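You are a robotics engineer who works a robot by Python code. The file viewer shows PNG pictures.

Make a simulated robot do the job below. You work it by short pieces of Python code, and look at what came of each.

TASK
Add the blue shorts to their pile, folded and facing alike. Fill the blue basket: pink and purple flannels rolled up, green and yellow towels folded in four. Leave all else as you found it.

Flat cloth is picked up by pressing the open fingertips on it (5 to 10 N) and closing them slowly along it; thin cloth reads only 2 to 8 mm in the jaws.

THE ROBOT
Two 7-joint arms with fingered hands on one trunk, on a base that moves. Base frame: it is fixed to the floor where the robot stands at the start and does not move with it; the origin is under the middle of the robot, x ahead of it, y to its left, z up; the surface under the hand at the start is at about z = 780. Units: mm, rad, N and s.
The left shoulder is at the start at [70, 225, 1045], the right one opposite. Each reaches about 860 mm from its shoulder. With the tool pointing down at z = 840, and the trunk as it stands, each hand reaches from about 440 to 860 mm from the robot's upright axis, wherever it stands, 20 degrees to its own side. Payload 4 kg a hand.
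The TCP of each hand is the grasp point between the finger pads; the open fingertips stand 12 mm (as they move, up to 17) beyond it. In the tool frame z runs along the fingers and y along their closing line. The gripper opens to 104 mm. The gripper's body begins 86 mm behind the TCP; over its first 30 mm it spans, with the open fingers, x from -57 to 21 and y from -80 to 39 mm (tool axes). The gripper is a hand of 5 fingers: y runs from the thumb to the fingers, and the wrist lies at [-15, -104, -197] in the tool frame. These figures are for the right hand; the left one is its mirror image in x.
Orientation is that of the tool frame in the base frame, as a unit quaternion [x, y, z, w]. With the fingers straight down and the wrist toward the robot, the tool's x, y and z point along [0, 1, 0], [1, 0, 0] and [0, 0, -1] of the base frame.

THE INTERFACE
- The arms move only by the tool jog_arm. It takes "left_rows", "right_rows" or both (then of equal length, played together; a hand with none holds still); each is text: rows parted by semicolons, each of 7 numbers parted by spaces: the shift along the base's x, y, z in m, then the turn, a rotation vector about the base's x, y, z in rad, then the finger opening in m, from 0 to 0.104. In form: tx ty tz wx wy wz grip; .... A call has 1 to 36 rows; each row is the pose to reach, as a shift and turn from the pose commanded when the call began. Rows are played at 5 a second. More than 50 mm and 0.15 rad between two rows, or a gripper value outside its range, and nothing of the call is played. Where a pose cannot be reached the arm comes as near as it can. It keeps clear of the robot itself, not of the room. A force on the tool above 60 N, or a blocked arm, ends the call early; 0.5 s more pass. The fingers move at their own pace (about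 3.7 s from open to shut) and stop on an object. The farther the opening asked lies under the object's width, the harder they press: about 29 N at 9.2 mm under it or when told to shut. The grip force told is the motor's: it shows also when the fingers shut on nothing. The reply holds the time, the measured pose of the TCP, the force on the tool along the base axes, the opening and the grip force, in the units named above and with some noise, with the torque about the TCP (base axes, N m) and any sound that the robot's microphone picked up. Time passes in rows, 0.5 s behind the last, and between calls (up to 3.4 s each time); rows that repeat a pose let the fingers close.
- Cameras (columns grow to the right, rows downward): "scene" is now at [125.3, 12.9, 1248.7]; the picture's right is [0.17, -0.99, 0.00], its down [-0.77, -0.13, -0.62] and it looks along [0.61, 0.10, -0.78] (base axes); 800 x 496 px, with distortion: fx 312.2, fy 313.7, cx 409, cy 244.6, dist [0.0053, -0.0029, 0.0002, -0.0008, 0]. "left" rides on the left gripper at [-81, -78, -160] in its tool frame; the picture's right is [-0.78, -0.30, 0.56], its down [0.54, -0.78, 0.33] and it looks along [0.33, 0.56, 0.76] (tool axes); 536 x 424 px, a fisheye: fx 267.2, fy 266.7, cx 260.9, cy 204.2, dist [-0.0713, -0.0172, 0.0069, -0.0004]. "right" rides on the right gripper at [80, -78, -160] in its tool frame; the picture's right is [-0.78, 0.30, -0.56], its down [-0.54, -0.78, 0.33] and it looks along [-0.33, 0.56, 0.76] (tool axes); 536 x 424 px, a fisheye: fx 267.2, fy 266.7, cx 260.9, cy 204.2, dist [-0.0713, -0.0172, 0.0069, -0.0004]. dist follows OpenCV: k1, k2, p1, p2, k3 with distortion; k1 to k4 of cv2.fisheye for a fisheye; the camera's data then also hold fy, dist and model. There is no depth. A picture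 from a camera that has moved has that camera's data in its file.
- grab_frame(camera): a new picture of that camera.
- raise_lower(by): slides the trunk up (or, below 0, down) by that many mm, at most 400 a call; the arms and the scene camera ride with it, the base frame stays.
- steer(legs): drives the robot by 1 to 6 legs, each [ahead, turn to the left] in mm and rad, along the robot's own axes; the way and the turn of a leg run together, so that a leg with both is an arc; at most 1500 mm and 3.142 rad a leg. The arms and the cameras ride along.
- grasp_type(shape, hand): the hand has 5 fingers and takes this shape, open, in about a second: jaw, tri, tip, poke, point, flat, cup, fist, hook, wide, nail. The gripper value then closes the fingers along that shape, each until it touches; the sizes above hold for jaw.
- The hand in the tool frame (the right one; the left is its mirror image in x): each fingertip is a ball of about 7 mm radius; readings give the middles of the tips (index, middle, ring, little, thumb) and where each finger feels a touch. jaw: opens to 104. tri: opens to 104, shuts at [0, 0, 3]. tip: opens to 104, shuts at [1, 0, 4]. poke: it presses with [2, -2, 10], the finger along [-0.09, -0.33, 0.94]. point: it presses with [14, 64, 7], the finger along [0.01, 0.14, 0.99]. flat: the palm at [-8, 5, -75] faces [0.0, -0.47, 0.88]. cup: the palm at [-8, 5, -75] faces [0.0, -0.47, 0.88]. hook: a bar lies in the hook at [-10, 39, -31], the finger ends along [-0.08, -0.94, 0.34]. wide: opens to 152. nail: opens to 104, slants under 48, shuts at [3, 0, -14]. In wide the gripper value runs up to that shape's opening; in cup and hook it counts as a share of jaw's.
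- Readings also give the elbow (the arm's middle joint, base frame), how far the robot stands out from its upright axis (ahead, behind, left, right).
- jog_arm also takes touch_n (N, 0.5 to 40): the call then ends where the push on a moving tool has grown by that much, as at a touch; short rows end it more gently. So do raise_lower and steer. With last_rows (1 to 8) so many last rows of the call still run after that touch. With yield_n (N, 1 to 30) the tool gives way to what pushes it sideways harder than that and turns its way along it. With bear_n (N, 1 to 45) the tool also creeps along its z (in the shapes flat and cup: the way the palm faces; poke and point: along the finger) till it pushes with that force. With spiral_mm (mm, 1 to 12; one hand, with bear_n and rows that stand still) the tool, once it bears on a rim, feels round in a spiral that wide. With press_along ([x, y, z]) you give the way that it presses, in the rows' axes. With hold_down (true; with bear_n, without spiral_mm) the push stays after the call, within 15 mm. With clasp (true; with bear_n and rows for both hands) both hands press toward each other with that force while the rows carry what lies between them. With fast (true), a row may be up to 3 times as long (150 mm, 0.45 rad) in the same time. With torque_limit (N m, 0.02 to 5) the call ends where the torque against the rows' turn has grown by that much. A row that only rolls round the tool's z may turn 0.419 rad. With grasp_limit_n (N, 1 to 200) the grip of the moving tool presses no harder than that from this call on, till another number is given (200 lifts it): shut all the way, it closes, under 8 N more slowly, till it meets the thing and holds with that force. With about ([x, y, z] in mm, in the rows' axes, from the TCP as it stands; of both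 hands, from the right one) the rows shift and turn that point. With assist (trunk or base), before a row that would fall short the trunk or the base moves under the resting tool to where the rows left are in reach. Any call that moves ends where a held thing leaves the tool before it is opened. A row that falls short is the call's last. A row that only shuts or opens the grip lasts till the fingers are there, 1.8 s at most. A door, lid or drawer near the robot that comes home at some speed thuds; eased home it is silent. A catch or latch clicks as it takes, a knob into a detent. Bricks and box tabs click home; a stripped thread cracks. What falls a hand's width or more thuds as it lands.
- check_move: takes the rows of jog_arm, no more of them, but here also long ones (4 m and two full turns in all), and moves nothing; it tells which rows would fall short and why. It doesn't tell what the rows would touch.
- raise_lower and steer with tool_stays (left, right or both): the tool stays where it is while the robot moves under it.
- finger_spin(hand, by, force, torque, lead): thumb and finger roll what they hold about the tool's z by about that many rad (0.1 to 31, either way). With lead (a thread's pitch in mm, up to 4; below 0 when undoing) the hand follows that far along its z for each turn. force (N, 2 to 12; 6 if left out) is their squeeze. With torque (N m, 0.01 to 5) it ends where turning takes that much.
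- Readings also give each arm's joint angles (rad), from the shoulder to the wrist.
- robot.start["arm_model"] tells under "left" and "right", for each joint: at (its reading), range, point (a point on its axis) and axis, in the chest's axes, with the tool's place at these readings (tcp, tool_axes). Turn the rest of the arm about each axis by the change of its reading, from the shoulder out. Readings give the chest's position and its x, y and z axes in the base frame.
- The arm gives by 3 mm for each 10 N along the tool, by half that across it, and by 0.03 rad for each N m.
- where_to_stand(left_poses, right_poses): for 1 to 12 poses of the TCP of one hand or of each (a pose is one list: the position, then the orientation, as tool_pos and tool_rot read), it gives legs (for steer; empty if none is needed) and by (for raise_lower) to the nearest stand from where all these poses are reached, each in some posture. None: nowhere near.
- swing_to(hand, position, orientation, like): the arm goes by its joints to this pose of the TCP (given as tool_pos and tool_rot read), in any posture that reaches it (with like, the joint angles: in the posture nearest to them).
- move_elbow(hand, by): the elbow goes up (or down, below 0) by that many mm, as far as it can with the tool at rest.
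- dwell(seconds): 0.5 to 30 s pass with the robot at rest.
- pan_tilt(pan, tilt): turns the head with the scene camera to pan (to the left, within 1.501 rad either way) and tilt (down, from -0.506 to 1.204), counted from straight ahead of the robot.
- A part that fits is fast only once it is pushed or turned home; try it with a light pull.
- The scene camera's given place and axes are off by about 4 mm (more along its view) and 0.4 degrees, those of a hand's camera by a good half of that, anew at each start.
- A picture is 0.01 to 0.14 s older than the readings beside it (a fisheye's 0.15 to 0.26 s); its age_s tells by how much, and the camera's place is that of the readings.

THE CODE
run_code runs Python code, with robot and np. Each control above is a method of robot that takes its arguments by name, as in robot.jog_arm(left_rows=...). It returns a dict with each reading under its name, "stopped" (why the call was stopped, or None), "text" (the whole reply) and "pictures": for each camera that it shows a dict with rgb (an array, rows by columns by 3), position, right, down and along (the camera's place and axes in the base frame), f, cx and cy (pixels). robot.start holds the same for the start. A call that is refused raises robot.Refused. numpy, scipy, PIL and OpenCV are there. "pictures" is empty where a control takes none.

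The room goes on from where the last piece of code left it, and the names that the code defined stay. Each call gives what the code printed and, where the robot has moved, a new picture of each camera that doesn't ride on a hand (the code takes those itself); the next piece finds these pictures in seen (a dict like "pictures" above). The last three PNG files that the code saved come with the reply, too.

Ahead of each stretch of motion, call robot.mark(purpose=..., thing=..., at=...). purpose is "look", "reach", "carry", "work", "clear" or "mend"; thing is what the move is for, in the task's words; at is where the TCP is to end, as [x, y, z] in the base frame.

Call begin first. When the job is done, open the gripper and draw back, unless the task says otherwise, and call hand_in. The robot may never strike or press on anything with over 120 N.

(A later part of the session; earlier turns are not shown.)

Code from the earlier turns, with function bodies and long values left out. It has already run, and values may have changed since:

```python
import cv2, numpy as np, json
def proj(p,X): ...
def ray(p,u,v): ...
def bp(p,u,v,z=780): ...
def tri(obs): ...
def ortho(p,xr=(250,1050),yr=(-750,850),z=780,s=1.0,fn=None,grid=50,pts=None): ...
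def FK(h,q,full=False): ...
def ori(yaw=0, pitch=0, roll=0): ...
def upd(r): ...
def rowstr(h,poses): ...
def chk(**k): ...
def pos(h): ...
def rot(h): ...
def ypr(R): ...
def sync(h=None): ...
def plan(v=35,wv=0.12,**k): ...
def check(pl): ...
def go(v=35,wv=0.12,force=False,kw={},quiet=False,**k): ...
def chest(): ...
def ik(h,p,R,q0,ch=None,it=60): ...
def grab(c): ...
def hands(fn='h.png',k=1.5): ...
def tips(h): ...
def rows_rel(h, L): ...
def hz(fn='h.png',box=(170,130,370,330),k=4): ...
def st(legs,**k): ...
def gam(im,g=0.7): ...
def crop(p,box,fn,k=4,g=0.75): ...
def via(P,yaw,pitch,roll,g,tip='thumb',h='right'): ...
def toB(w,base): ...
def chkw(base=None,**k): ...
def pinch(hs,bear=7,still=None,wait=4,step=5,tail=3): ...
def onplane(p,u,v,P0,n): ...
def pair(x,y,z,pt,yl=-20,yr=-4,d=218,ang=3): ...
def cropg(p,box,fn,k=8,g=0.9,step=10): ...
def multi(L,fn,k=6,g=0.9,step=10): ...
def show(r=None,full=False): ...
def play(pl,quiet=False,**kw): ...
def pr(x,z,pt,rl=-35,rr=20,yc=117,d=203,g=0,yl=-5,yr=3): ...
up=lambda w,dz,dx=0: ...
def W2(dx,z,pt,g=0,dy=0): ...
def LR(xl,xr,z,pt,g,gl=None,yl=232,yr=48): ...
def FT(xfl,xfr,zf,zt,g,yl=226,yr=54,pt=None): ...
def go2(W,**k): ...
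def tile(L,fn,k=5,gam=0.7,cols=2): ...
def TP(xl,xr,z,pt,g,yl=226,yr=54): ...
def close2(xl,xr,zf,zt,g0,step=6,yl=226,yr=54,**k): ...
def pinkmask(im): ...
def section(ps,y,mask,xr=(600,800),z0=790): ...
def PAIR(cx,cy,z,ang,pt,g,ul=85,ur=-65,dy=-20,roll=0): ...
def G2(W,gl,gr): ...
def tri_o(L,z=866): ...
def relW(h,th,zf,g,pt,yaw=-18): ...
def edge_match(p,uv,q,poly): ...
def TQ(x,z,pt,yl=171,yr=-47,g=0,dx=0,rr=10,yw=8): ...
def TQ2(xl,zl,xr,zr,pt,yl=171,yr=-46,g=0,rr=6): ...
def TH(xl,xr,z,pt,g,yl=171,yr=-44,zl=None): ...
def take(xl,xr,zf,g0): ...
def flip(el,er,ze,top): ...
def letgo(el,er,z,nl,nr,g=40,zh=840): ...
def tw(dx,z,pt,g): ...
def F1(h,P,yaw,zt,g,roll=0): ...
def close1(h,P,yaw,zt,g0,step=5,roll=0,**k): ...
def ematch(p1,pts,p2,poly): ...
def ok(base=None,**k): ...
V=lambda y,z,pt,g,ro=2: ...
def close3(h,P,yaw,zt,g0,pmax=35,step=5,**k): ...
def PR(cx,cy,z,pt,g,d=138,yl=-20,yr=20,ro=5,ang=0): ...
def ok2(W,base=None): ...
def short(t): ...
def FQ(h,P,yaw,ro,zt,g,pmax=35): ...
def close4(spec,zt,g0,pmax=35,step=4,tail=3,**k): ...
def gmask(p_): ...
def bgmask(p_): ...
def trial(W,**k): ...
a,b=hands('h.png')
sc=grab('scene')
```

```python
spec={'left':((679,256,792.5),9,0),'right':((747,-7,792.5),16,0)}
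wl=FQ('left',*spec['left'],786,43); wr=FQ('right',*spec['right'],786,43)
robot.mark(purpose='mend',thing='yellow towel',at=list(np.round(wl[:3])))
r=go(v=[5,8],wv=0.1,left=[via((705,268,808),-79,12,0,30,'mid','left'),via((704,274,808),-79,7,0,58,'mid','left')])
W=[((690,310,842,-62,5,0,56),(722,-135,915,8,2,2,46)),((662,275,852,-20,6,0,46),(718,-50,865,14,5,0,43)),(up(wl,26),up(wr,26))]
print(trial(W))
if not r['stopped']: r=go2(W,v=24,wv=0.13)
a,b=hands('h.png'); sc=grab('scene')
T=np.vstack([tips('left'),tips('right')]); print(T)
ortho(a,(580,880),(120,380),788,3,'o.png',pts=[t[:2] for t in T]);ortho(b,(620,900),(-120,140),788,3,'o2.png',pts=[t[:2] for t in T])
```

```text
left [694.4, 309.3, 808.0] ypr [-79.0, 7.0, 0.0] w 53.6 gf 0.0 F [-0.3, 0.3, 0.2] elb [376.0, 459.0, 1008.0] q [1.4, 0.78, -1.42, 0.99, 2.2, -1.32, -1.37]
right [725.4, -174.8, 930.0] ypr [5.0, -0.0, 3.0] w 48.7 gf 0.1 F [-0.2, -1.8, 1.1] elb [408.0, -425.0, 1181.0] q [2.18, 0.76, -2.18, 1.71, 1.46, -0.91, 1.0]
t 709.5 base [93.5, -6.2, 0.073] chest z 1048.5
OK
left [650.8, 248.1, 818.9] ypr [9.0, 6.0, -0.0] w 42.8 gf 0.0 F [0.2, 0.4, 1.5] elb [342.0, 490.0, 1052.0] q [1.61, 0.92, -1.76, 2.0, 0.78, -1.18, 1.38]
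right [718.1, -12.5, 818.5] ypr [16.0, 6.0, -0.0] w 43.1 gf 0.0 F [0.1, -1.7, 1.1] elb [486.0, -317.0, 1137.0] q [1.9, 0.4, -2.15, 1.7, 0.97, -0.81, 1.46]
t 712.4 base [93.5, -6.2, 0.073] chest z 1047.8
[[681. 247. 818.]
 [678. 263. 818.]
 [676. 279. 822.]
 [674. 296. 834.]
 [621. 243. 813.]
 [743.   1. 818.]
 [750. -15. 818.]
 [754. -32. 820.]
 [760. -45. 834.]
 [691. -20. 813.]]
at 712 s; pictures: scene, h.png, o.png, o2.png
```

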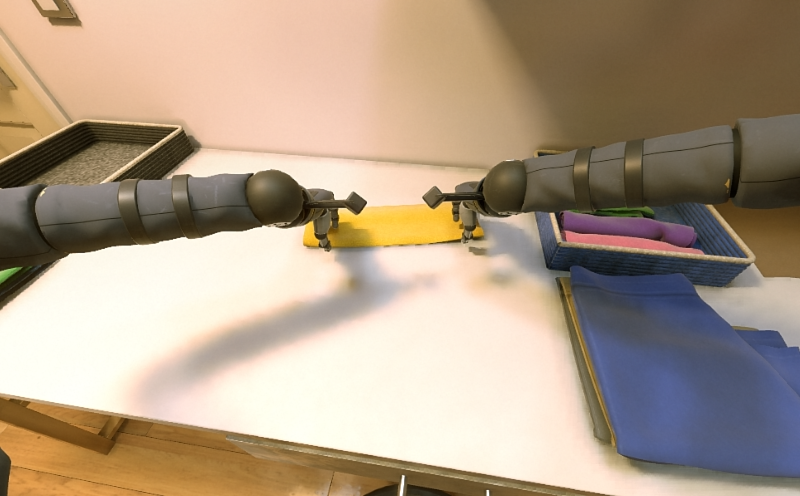

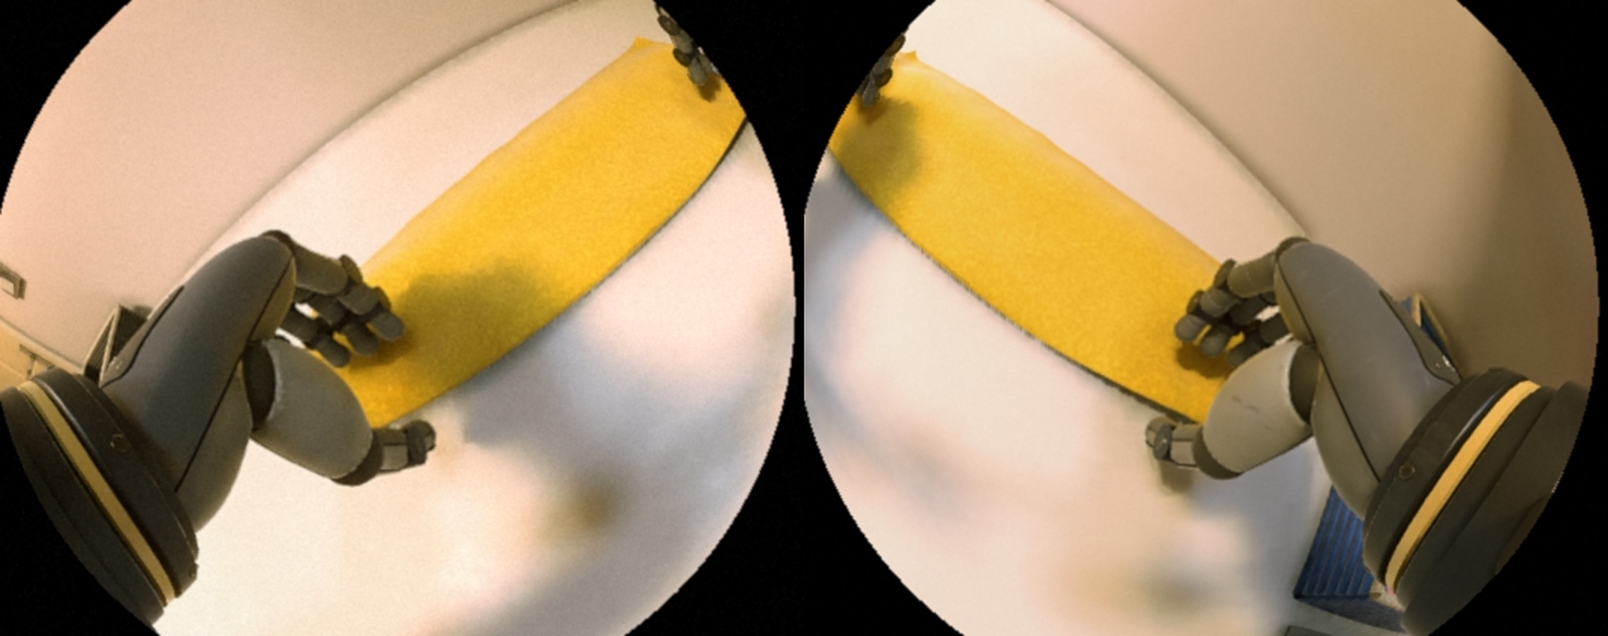

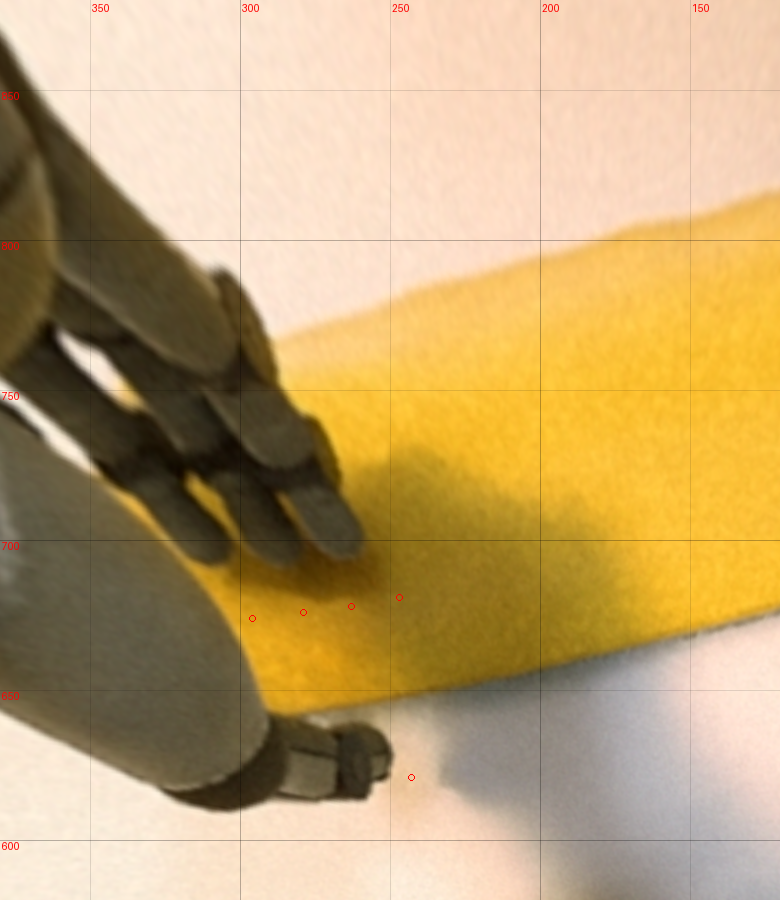

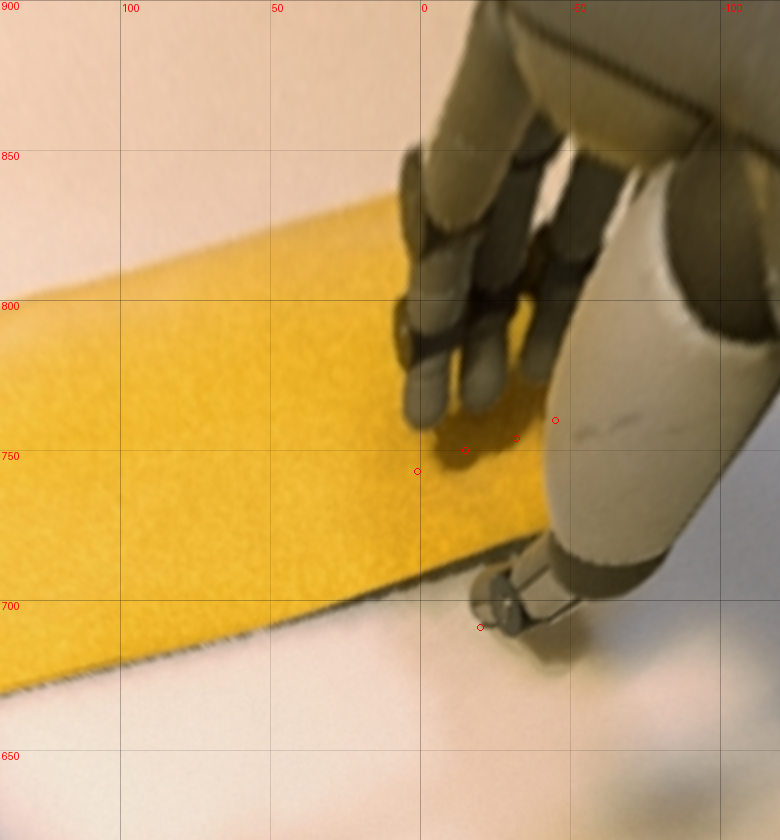

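```python
spec={'left':((687,258,793.5),9,0),'right':((751,-6,793.5),16,0)}
wl=FQ('left',*spec['left'],786,43); wr=FQ('right',*spec['right'],786,43)
r=go2([(wl,wr)],v=9)
if not r['stopped']: r=close4(spec,786,43,step=4.5)
a,b=hands('h.png')
```

```text
> left_touch: [-, -, -, -, [-2.8, -33.2, 11.7]]
  > right_touch: [-, -, -, -, [3.2, -32.0, 11.6]]
left [658.5, 250.6, 796.4] ypr [9.0, 8.0, -0.0] w 43.1 gf 0.0 F [-2.0, 1.4, 5.5] elb [345.0, 488.0, 1040.0] q [1.56, 0.91, -1.78, 1.96, 0.7, -1.13, 1.4]
right [722.3, -11.5, 796.2] ypr [16.0, 8.0, -0.0] w 43.1 gf 0.0 F [0.3, -0.2, 3.7] elb [491.0, -312.0, 1123.0] q [1.85, 0.39, -2.17, 1.67, 0.88, -0.78, 1.52]
t 713.5 base [93.5, -6.2, 0.073] chest z 1047.3
left [676.7, 253.2, 794.5] ypr [9.0, 20.0, -0.0] w 3.7 gf 29.3 F [-0.6, 0.1, 4.2] elb [340.0, 491.0, 1020.0] q [1.46, 0.93, -1.78, 2.0, 0.34, -1.12, 1.57]
right [738.8, -5.9, 793.9] ypr [16.0, 20.0, 0.0] w 9.6 gf 29.1 F [-0.6, -0.8, 3.1] elb [494.0, -322.0, 1093.0] q [1.75, 0.42, -2.14, 1.73, 0.46, -0.87, 1.78]
t 716.6 base [93.5, -6.2, 0.073] chest z 1047.5
at 717 s; pictures: scene, h.png
```

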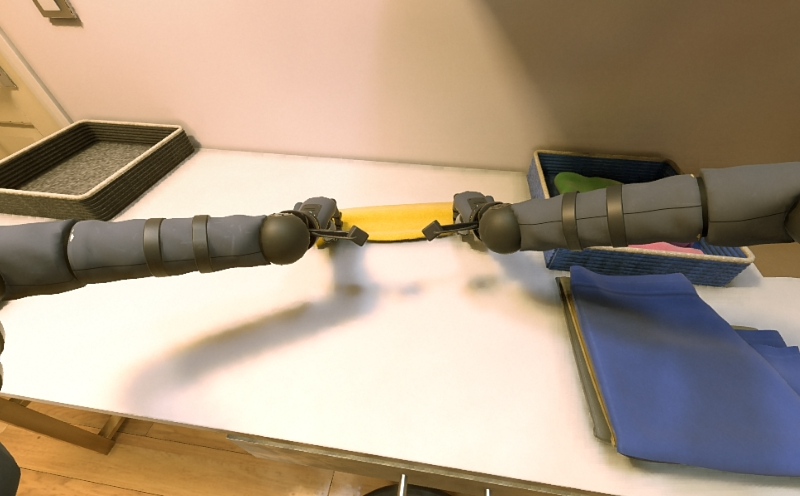

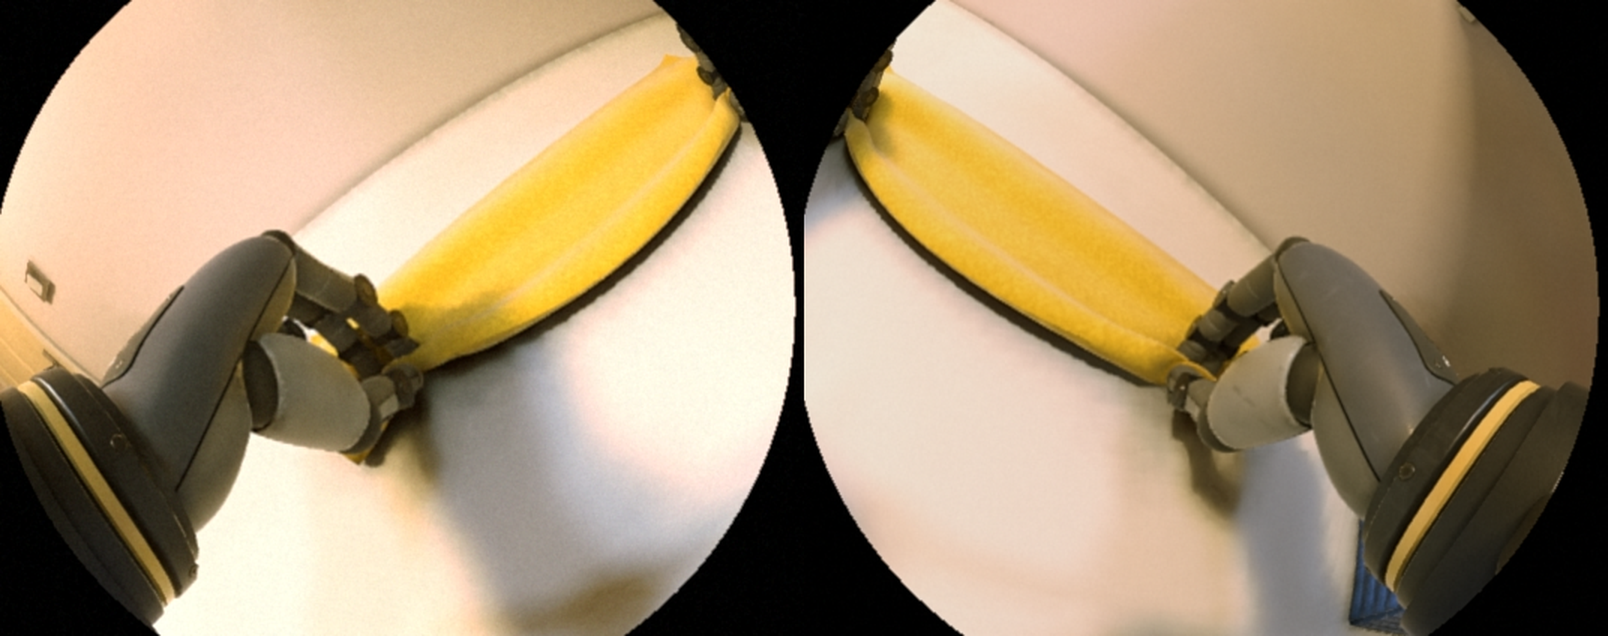

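```python
robot.mark(purpose='mend',thing='yellow towel',at=[770,268,925])
W=[((680,254,820,8,19,0,0),(740,-6,820,15,19,0,0)),((715,260,875,4,12,0,0),(758,-3,875,10,12,0,0)),((770,268,922,-3,5,0,0),(775,1,922,4,5,0,0))]
print(trial(W))
r=go2(W,v=[10,15,15])
a,b=hands('h.png'); sc=grab('scene')
multi([(sc,(300,150,500,250))],'c3.png',8,0.8)
```

```text
OK
left [770.2, 268.8, 920.4] ypr [-3.0, 5.0, 0.0] w 0.0 gf 29.5 F [-0.6, 1.1, -0.4] elb [384.0, 450.0, 1093.0] q [1.76, 0.74, -1.68, 1.43, 1.27, -1.0, 0.68]
right [775.8, 0.3, 920.0] ypr [4.0, 5.0, -0.0] w 1.6 gf 29.5 F [-0.7, -0.9, 0.0] elb [484.0, -273.0, 1172.0] q [1.99, 0.27, -2.04, 1.38, 1.33, -0.99, 1.26]
t 719.5 base [93.5, -6.2, 0.073] chest z 1047.9
at 720 s; pictures: scene, h.png, c3.png
```

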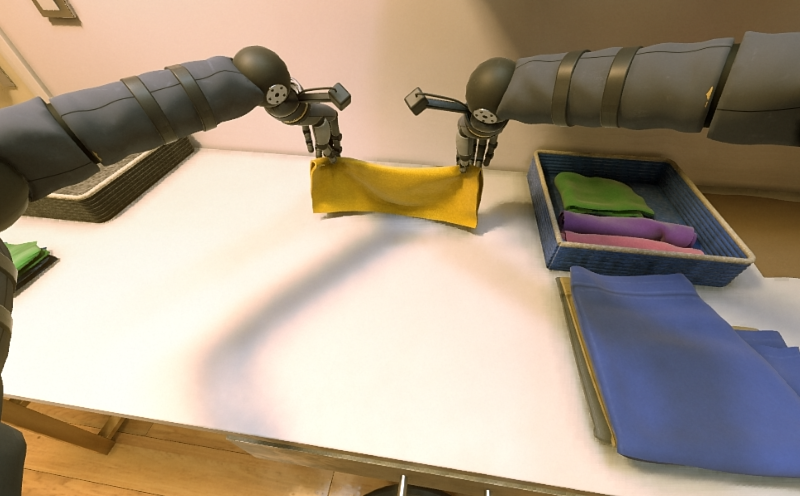

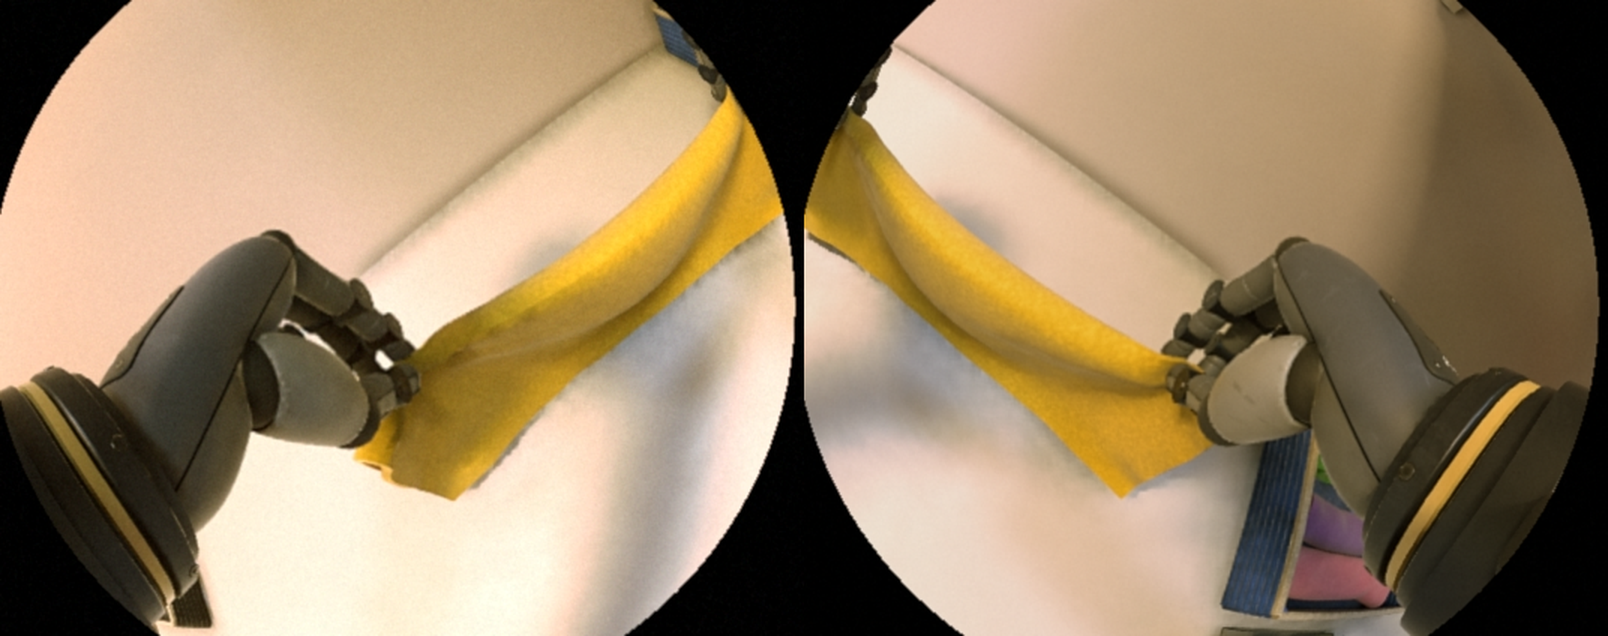

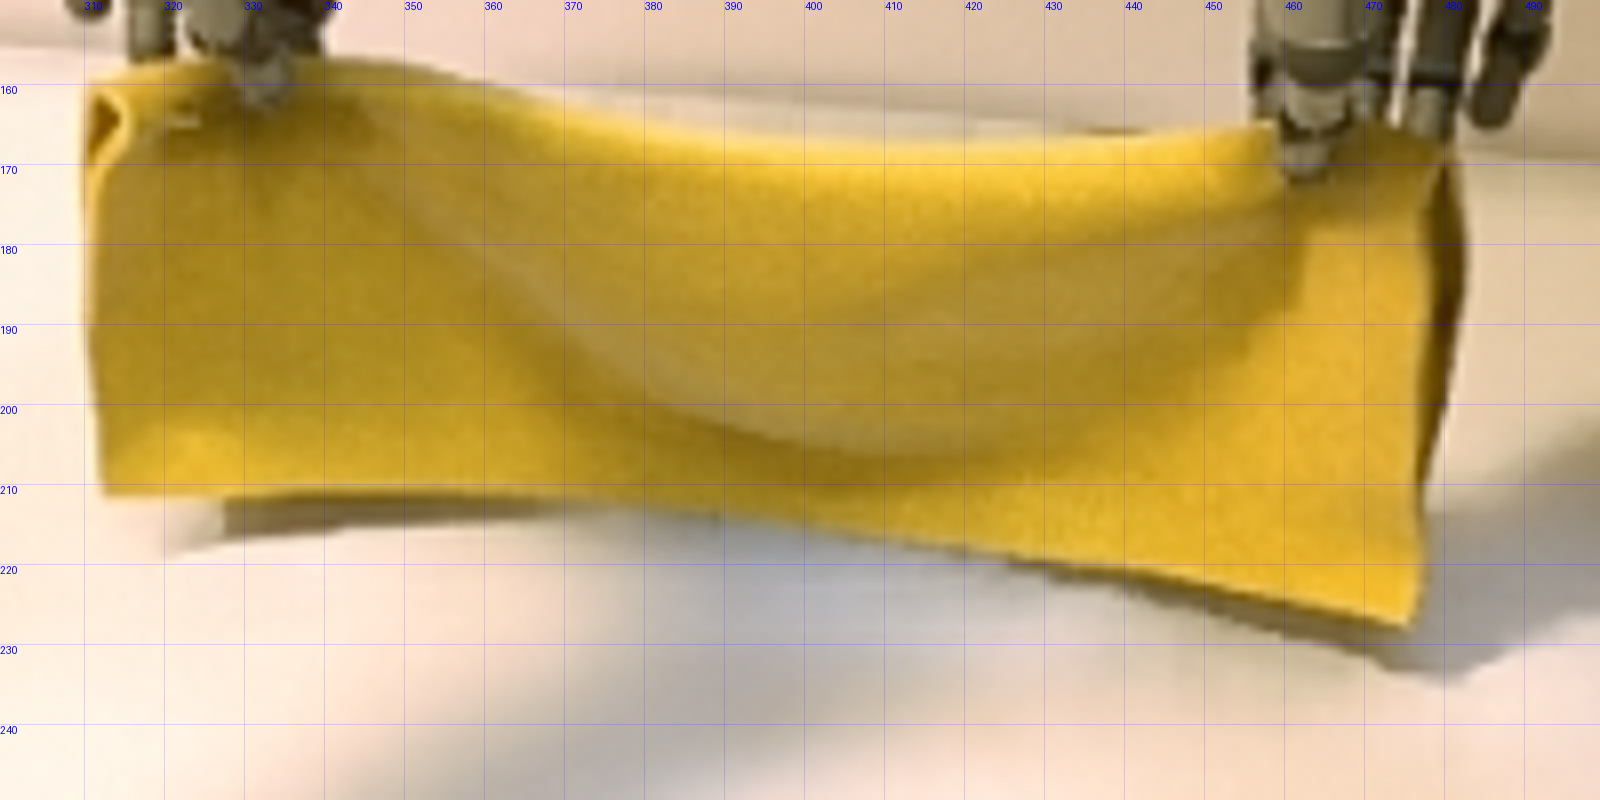

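```python
multi([(a,(220,120,530,350))],'c.png',4,0.8); multi([(b,(0,120,290,350))],'c2.png',4,0.8)
print(tri([(sc,312,211.5),(a,304,333)]),tri([(sc,475.5,228),(b,213,332)]))
eA=[(304,333),(330,303),(360,272),(385,247),(420,220),(460,188),(490,165),(518,146)]
eB=[(2,155),(35,173),(70,203),(110,237),(150,270),(185,303),(213,332)]
es=[(340,211),(370,212),(400,215.5),(430,220),(455,224.5)]
ematch(sc,es,a,eA);ematch(sc,es,b,eB)
```

```text
(array([724.2, 319.2, 803.6]), [[1.0, 0.3], [-1.8, 1.1]]) (array([730.9, -42.4, 804.4]), [[-0.9, 0.4], [1.8, 0.2]])
(340, 211) [749.3 266.4 792.8] 0.8 [338. 295.]
(370, 212) [769.6 200.2 782.7] 0.4 [382. 250.]
(400, 215.5) [772.6 129.4 779.4] 1.0 [428. 213.]
(430, 220) [768.   57.7 780.2] 0.8 [469. 181.]
(455, 224.5) [ 7.564e+02 -6.000e-01  7.860e+02] 0.1 [499. 159.]
(340, 211) [744.3 263.8 797.6] 0.5 [ 18. 164.]
(370, 212) [760.  197.6 791.1] 0.8 [ 53. 189.]
(400, 215.5) [764.1 127.9 787.3] 1.4 [ 95. 224.]
(430, 220) [761.4  57.2 786.4] 0.8 [144. 265.]
(455, 224.5) [ 7.469e+02 -7.000e-01  7.948e+02] 0.5 [185. 303.]
at 720 s; pictures: c.png, c2.png
```

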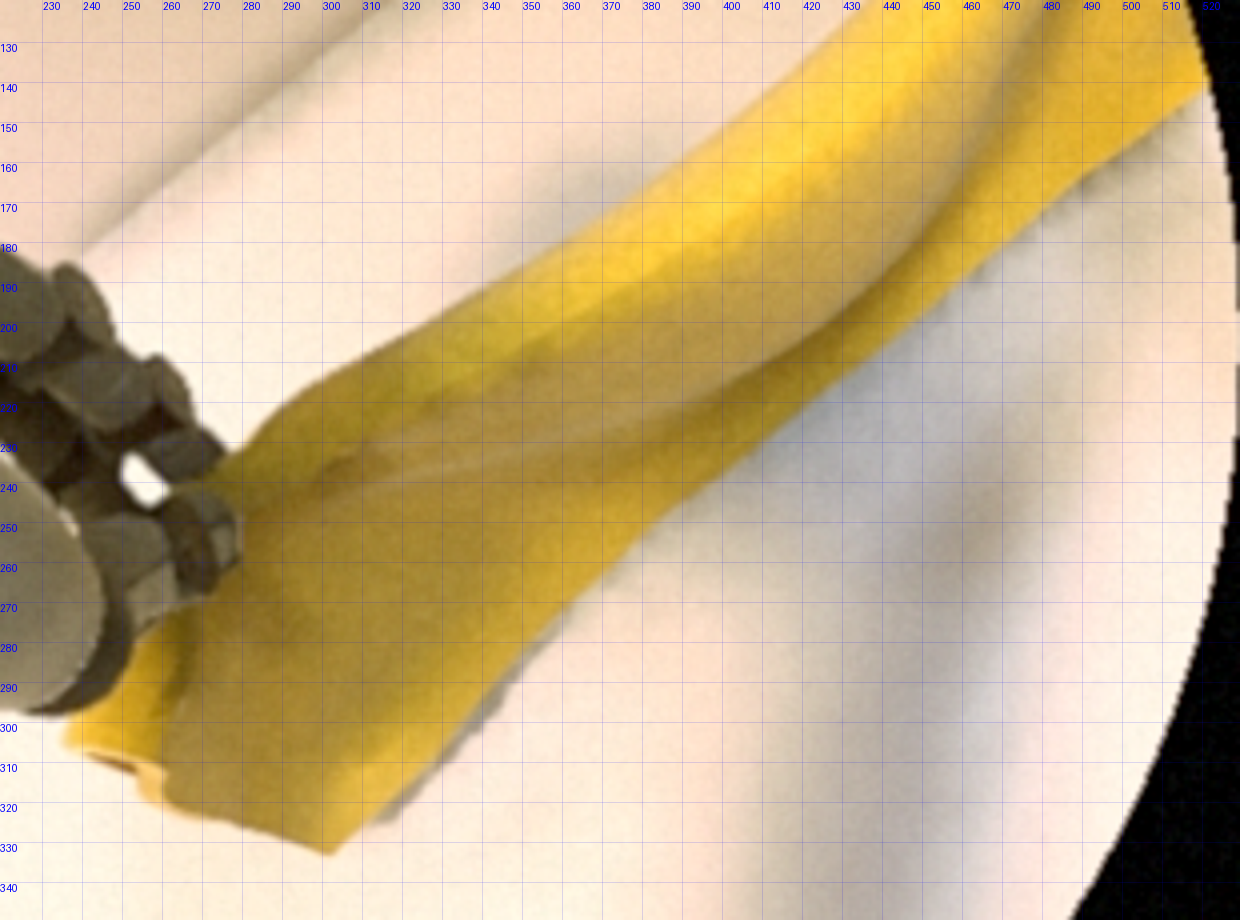

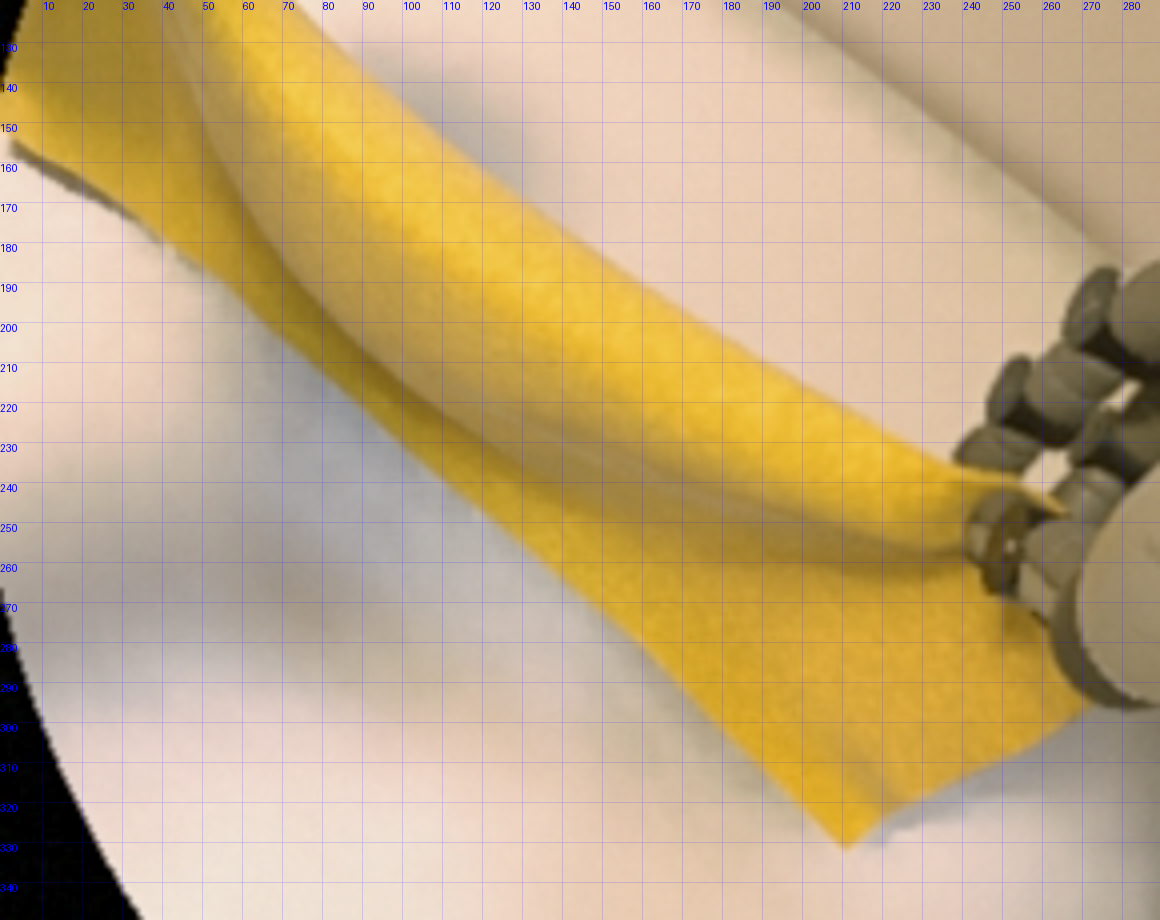

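```python
W=[((785,277,926,-3,20,0,0),(790,-7,926,4,20,0,0))]
print(trial(W))
r=go2(W,v=8,wv=0.07)
a,b=hands('h.png'); sc=grab('scene')
multi([(sc,(300,150,500,250))],'c3.png',8,0.8)
```

```text
OK
left [785.0, 275.0, 925.9] ypr [-3.0, 20.0, -0.0] w 0.0 gf 29.0 F [-0.5, -3.3, -1.3] elb [362.0, 473.0, 1075.0] q [1.69, 0.84, -1.66, 1.58, 0.94, -0.8, 0.9]
right [790.1, -5.3, 926.4] ypr [4.0, 20.0, 1.0] w 0.0 gf 29.4 F [0.9, 2.7, -1.4] elb [479.0, -289.0, 1176.0] q [2.01, 0.31, -2.12, 1.55, 0.93, -0.93, 1.61]
t 723.0 base [93.5, -6.2, 0.073] chest z 1048.0
at 724 s; pictures: scene, h.png, c3.png
```

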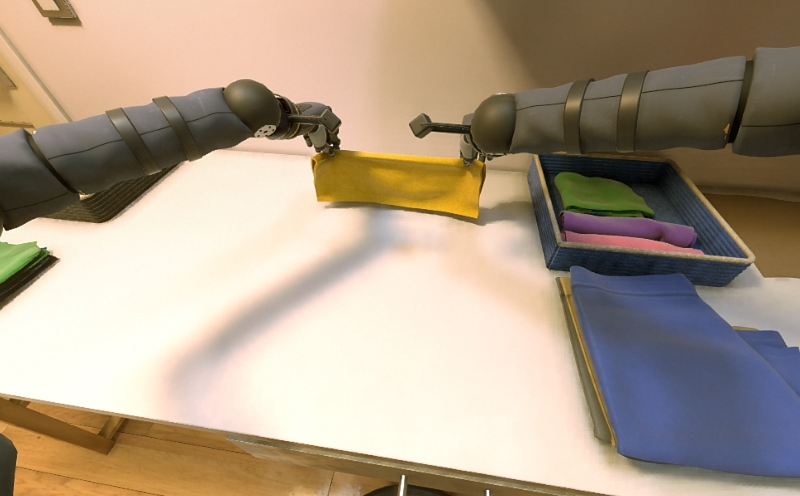

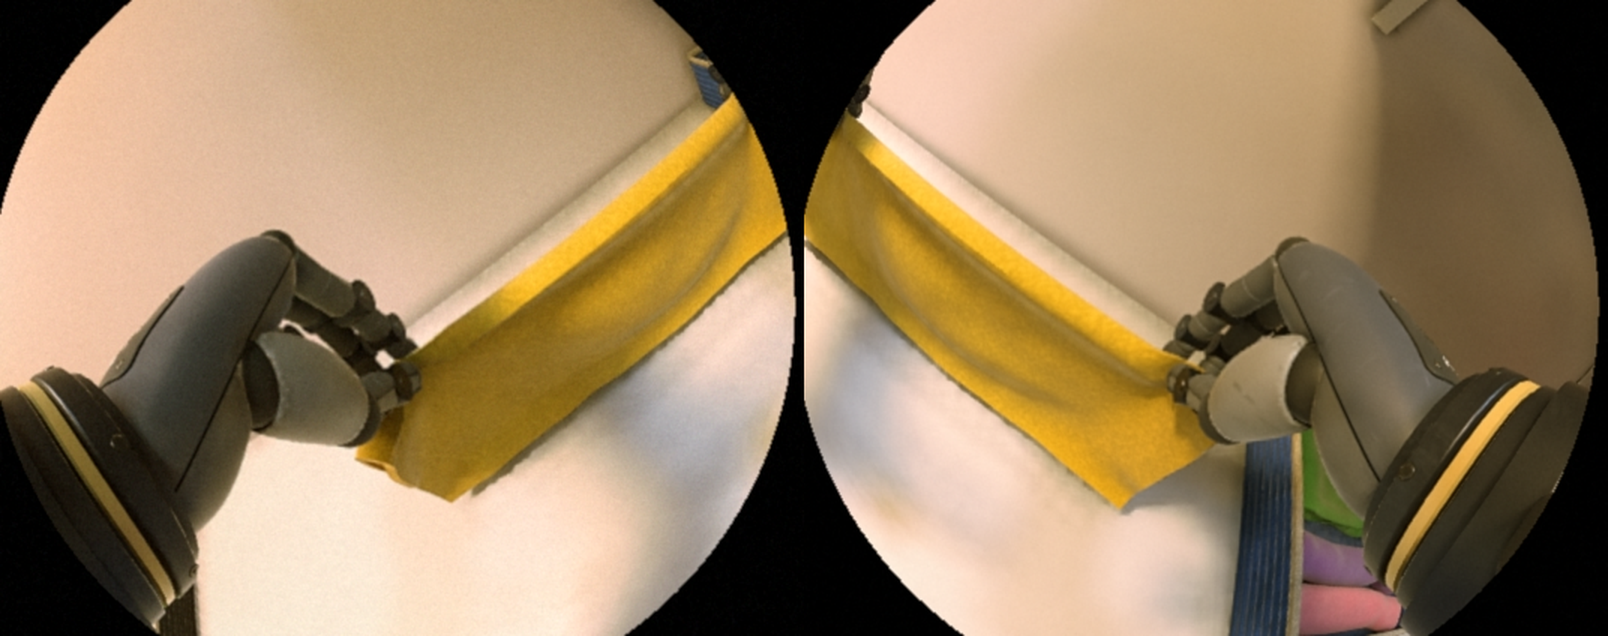

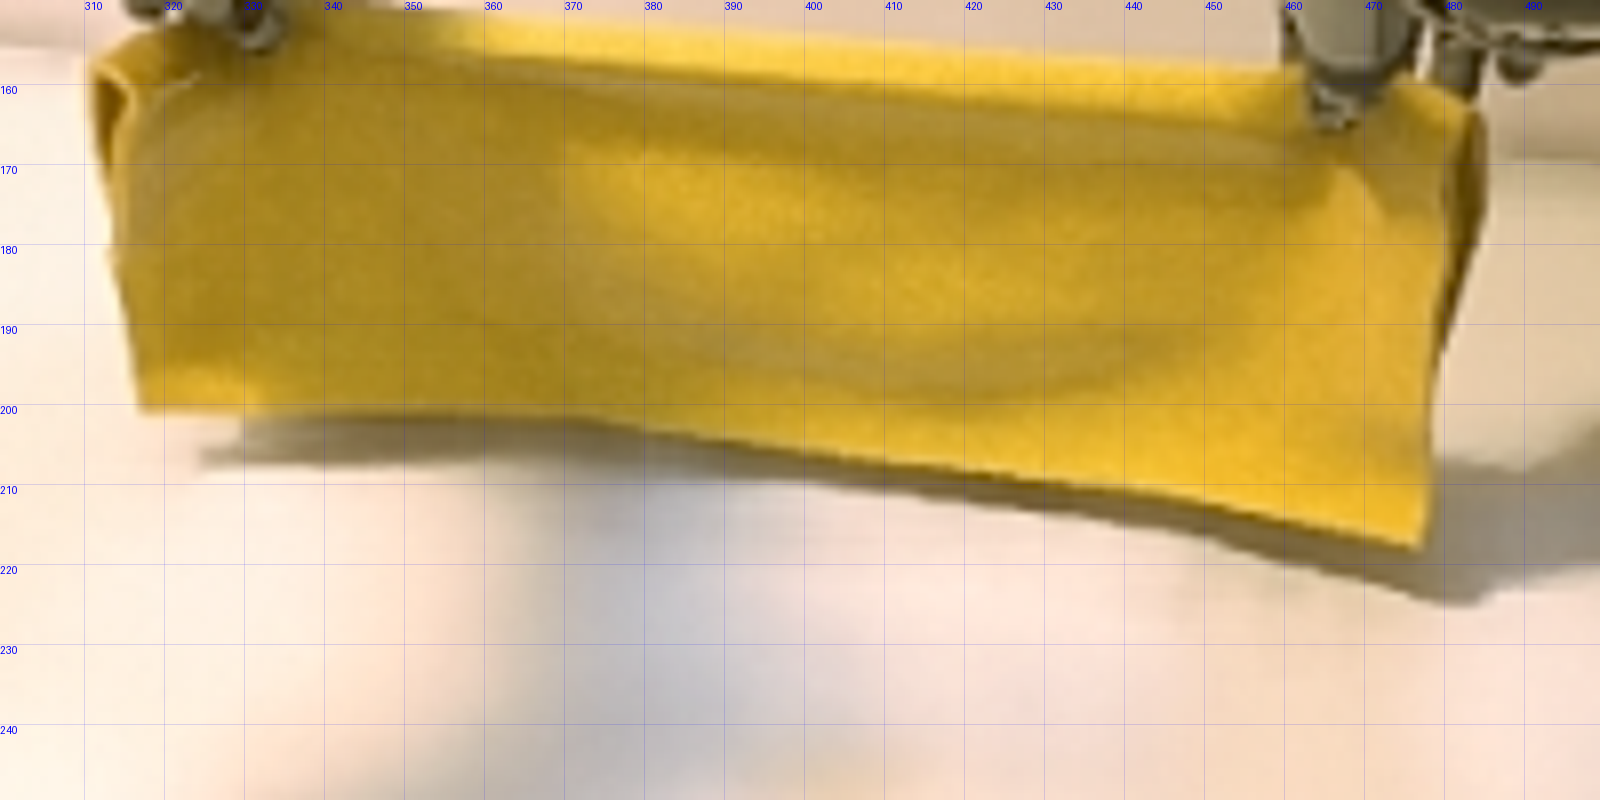

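```python
def PP(x,z,pt,g=0,dl=274.5,dr=-4.5): return ((x,dl,z,-3,pt,0,g),(x+2,dr,z,4,pt,0,g))
W=[PP(772,914,22),PP(742,906,24),PP(712,899,25),PP(688,889,25)]
print(trial(W+[PP(655,858,25),PP(632,828,24),PP(620,804,22)]))
robot.mark(purpose='mend',thing='yellow towel',at=[620,274,804])
r=go2(W,v=12,wv=0.07)
a,b=hands('h.png'); sc=grab('scene')
multi([(sc,(290,160,500,260))],'c3.png',8,0.8)
```

```text
OK
left [687.6, 275.4, 890.0] ypr [-3.0, 25.0, 0.0] w 0.0 gf 28.8 F [-0.3, -2.6, -1.2] elb [293.0, 520.0, 1048.0] q [1.58, 1.1, -1.66, 2.03, 0.56, -0.87, 1.22]
right [690.4, -5.0, 890.0] ypr [4.0, 25.0, -0.0] w 0.0 gf 28.8 F [0.2, 2.2, -0.5] elb [477.0, -302.0, 1173.0] q [2.02, 0.35, -2.14, 1.98, 0.64, -1.23, 1.98]
t 726.6 base [93.5, -6.2, 0.073] chest z 1047.5
at 727 s; pictures: scene, h.png, c3.png
```

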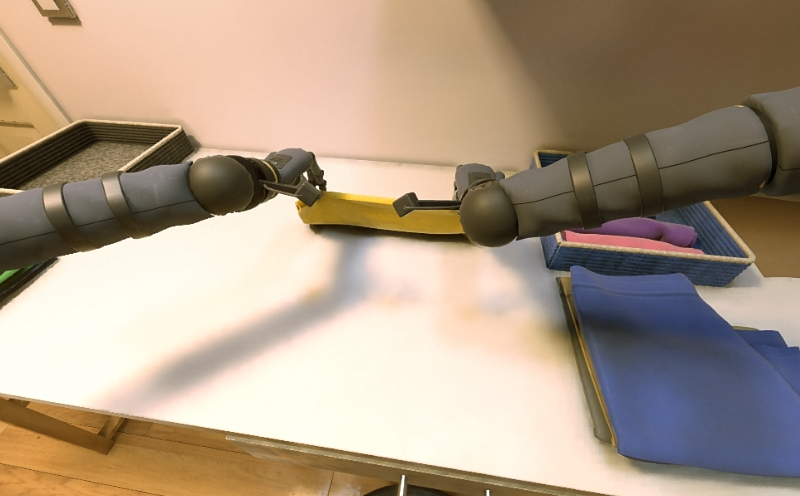

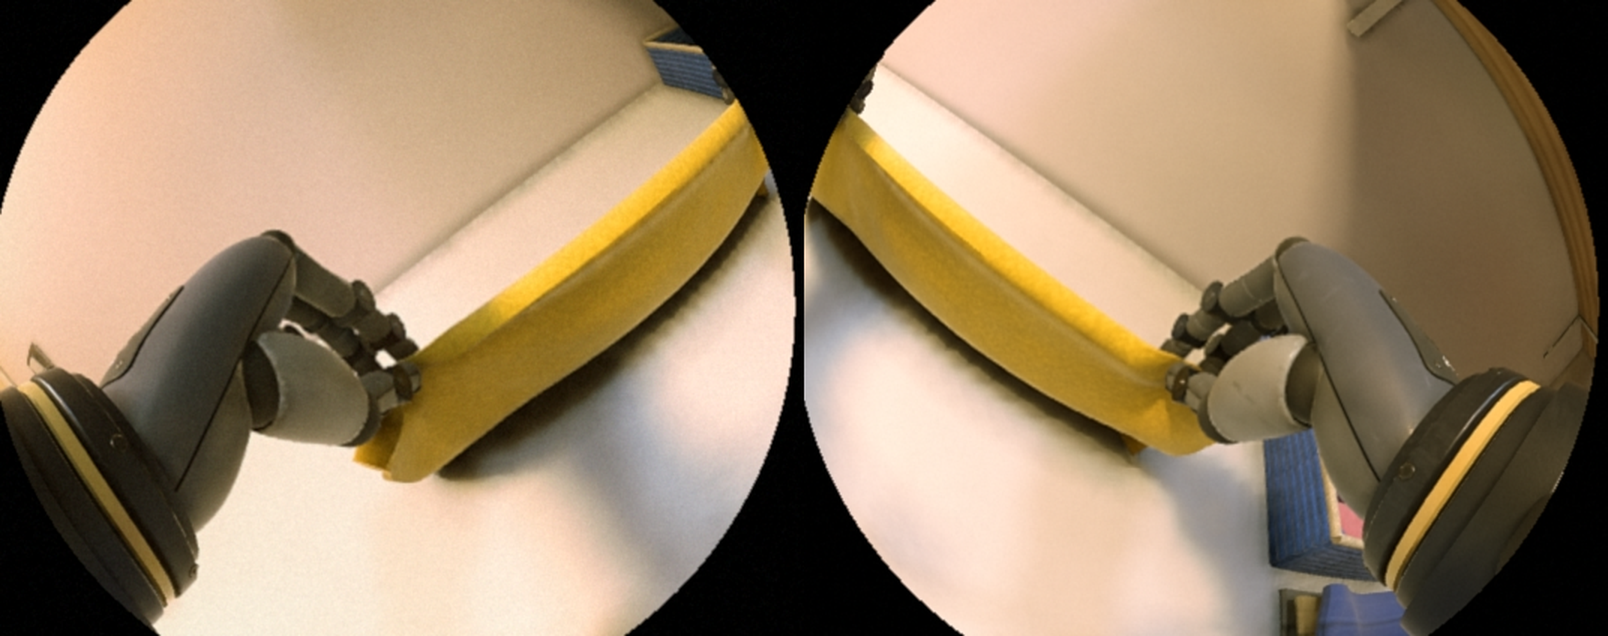

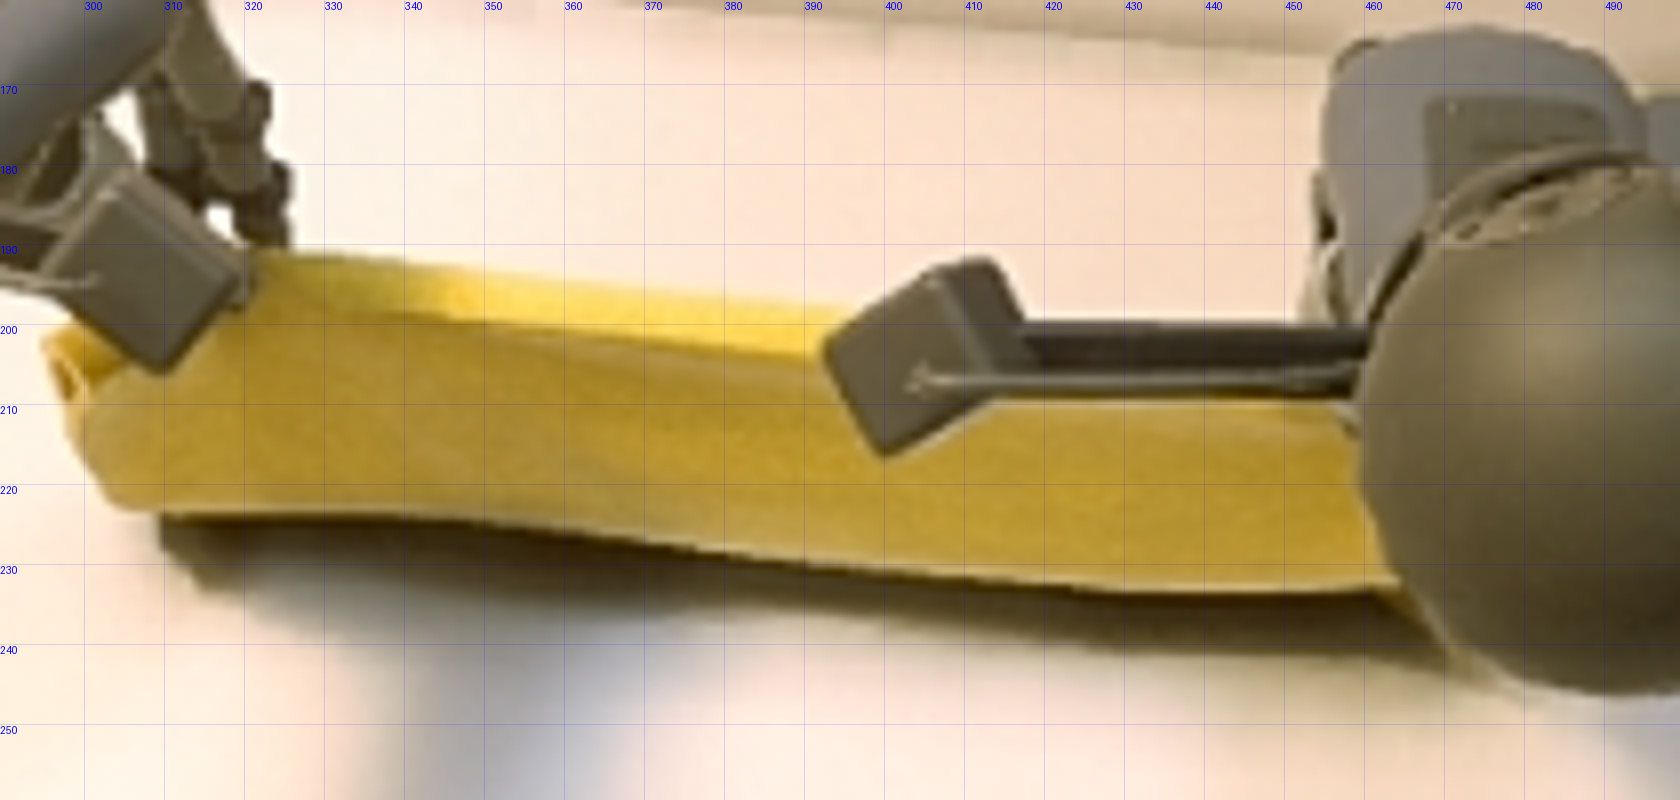

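```python
multi([(b,(160,240,290,330)),(a,(470,70,530,160))],'c.png',9,0.5)
multi([(a,(220,240,380,340))],'c2.png',8,0.5)
print(bp(b,220,308,783),bp(b,222,300,783),bp(b,214,292,783),bp(a,512,131,783))
```

```text
[708.38423086 -35.84389364 783.        ] [719.85554824 -35.92871857 783.        ] [724.30397015 -24.26540533 783.        ] [714.25741404 -39.75413833 783.        ]
at 727 s; pictures: c.png, c2.png
```

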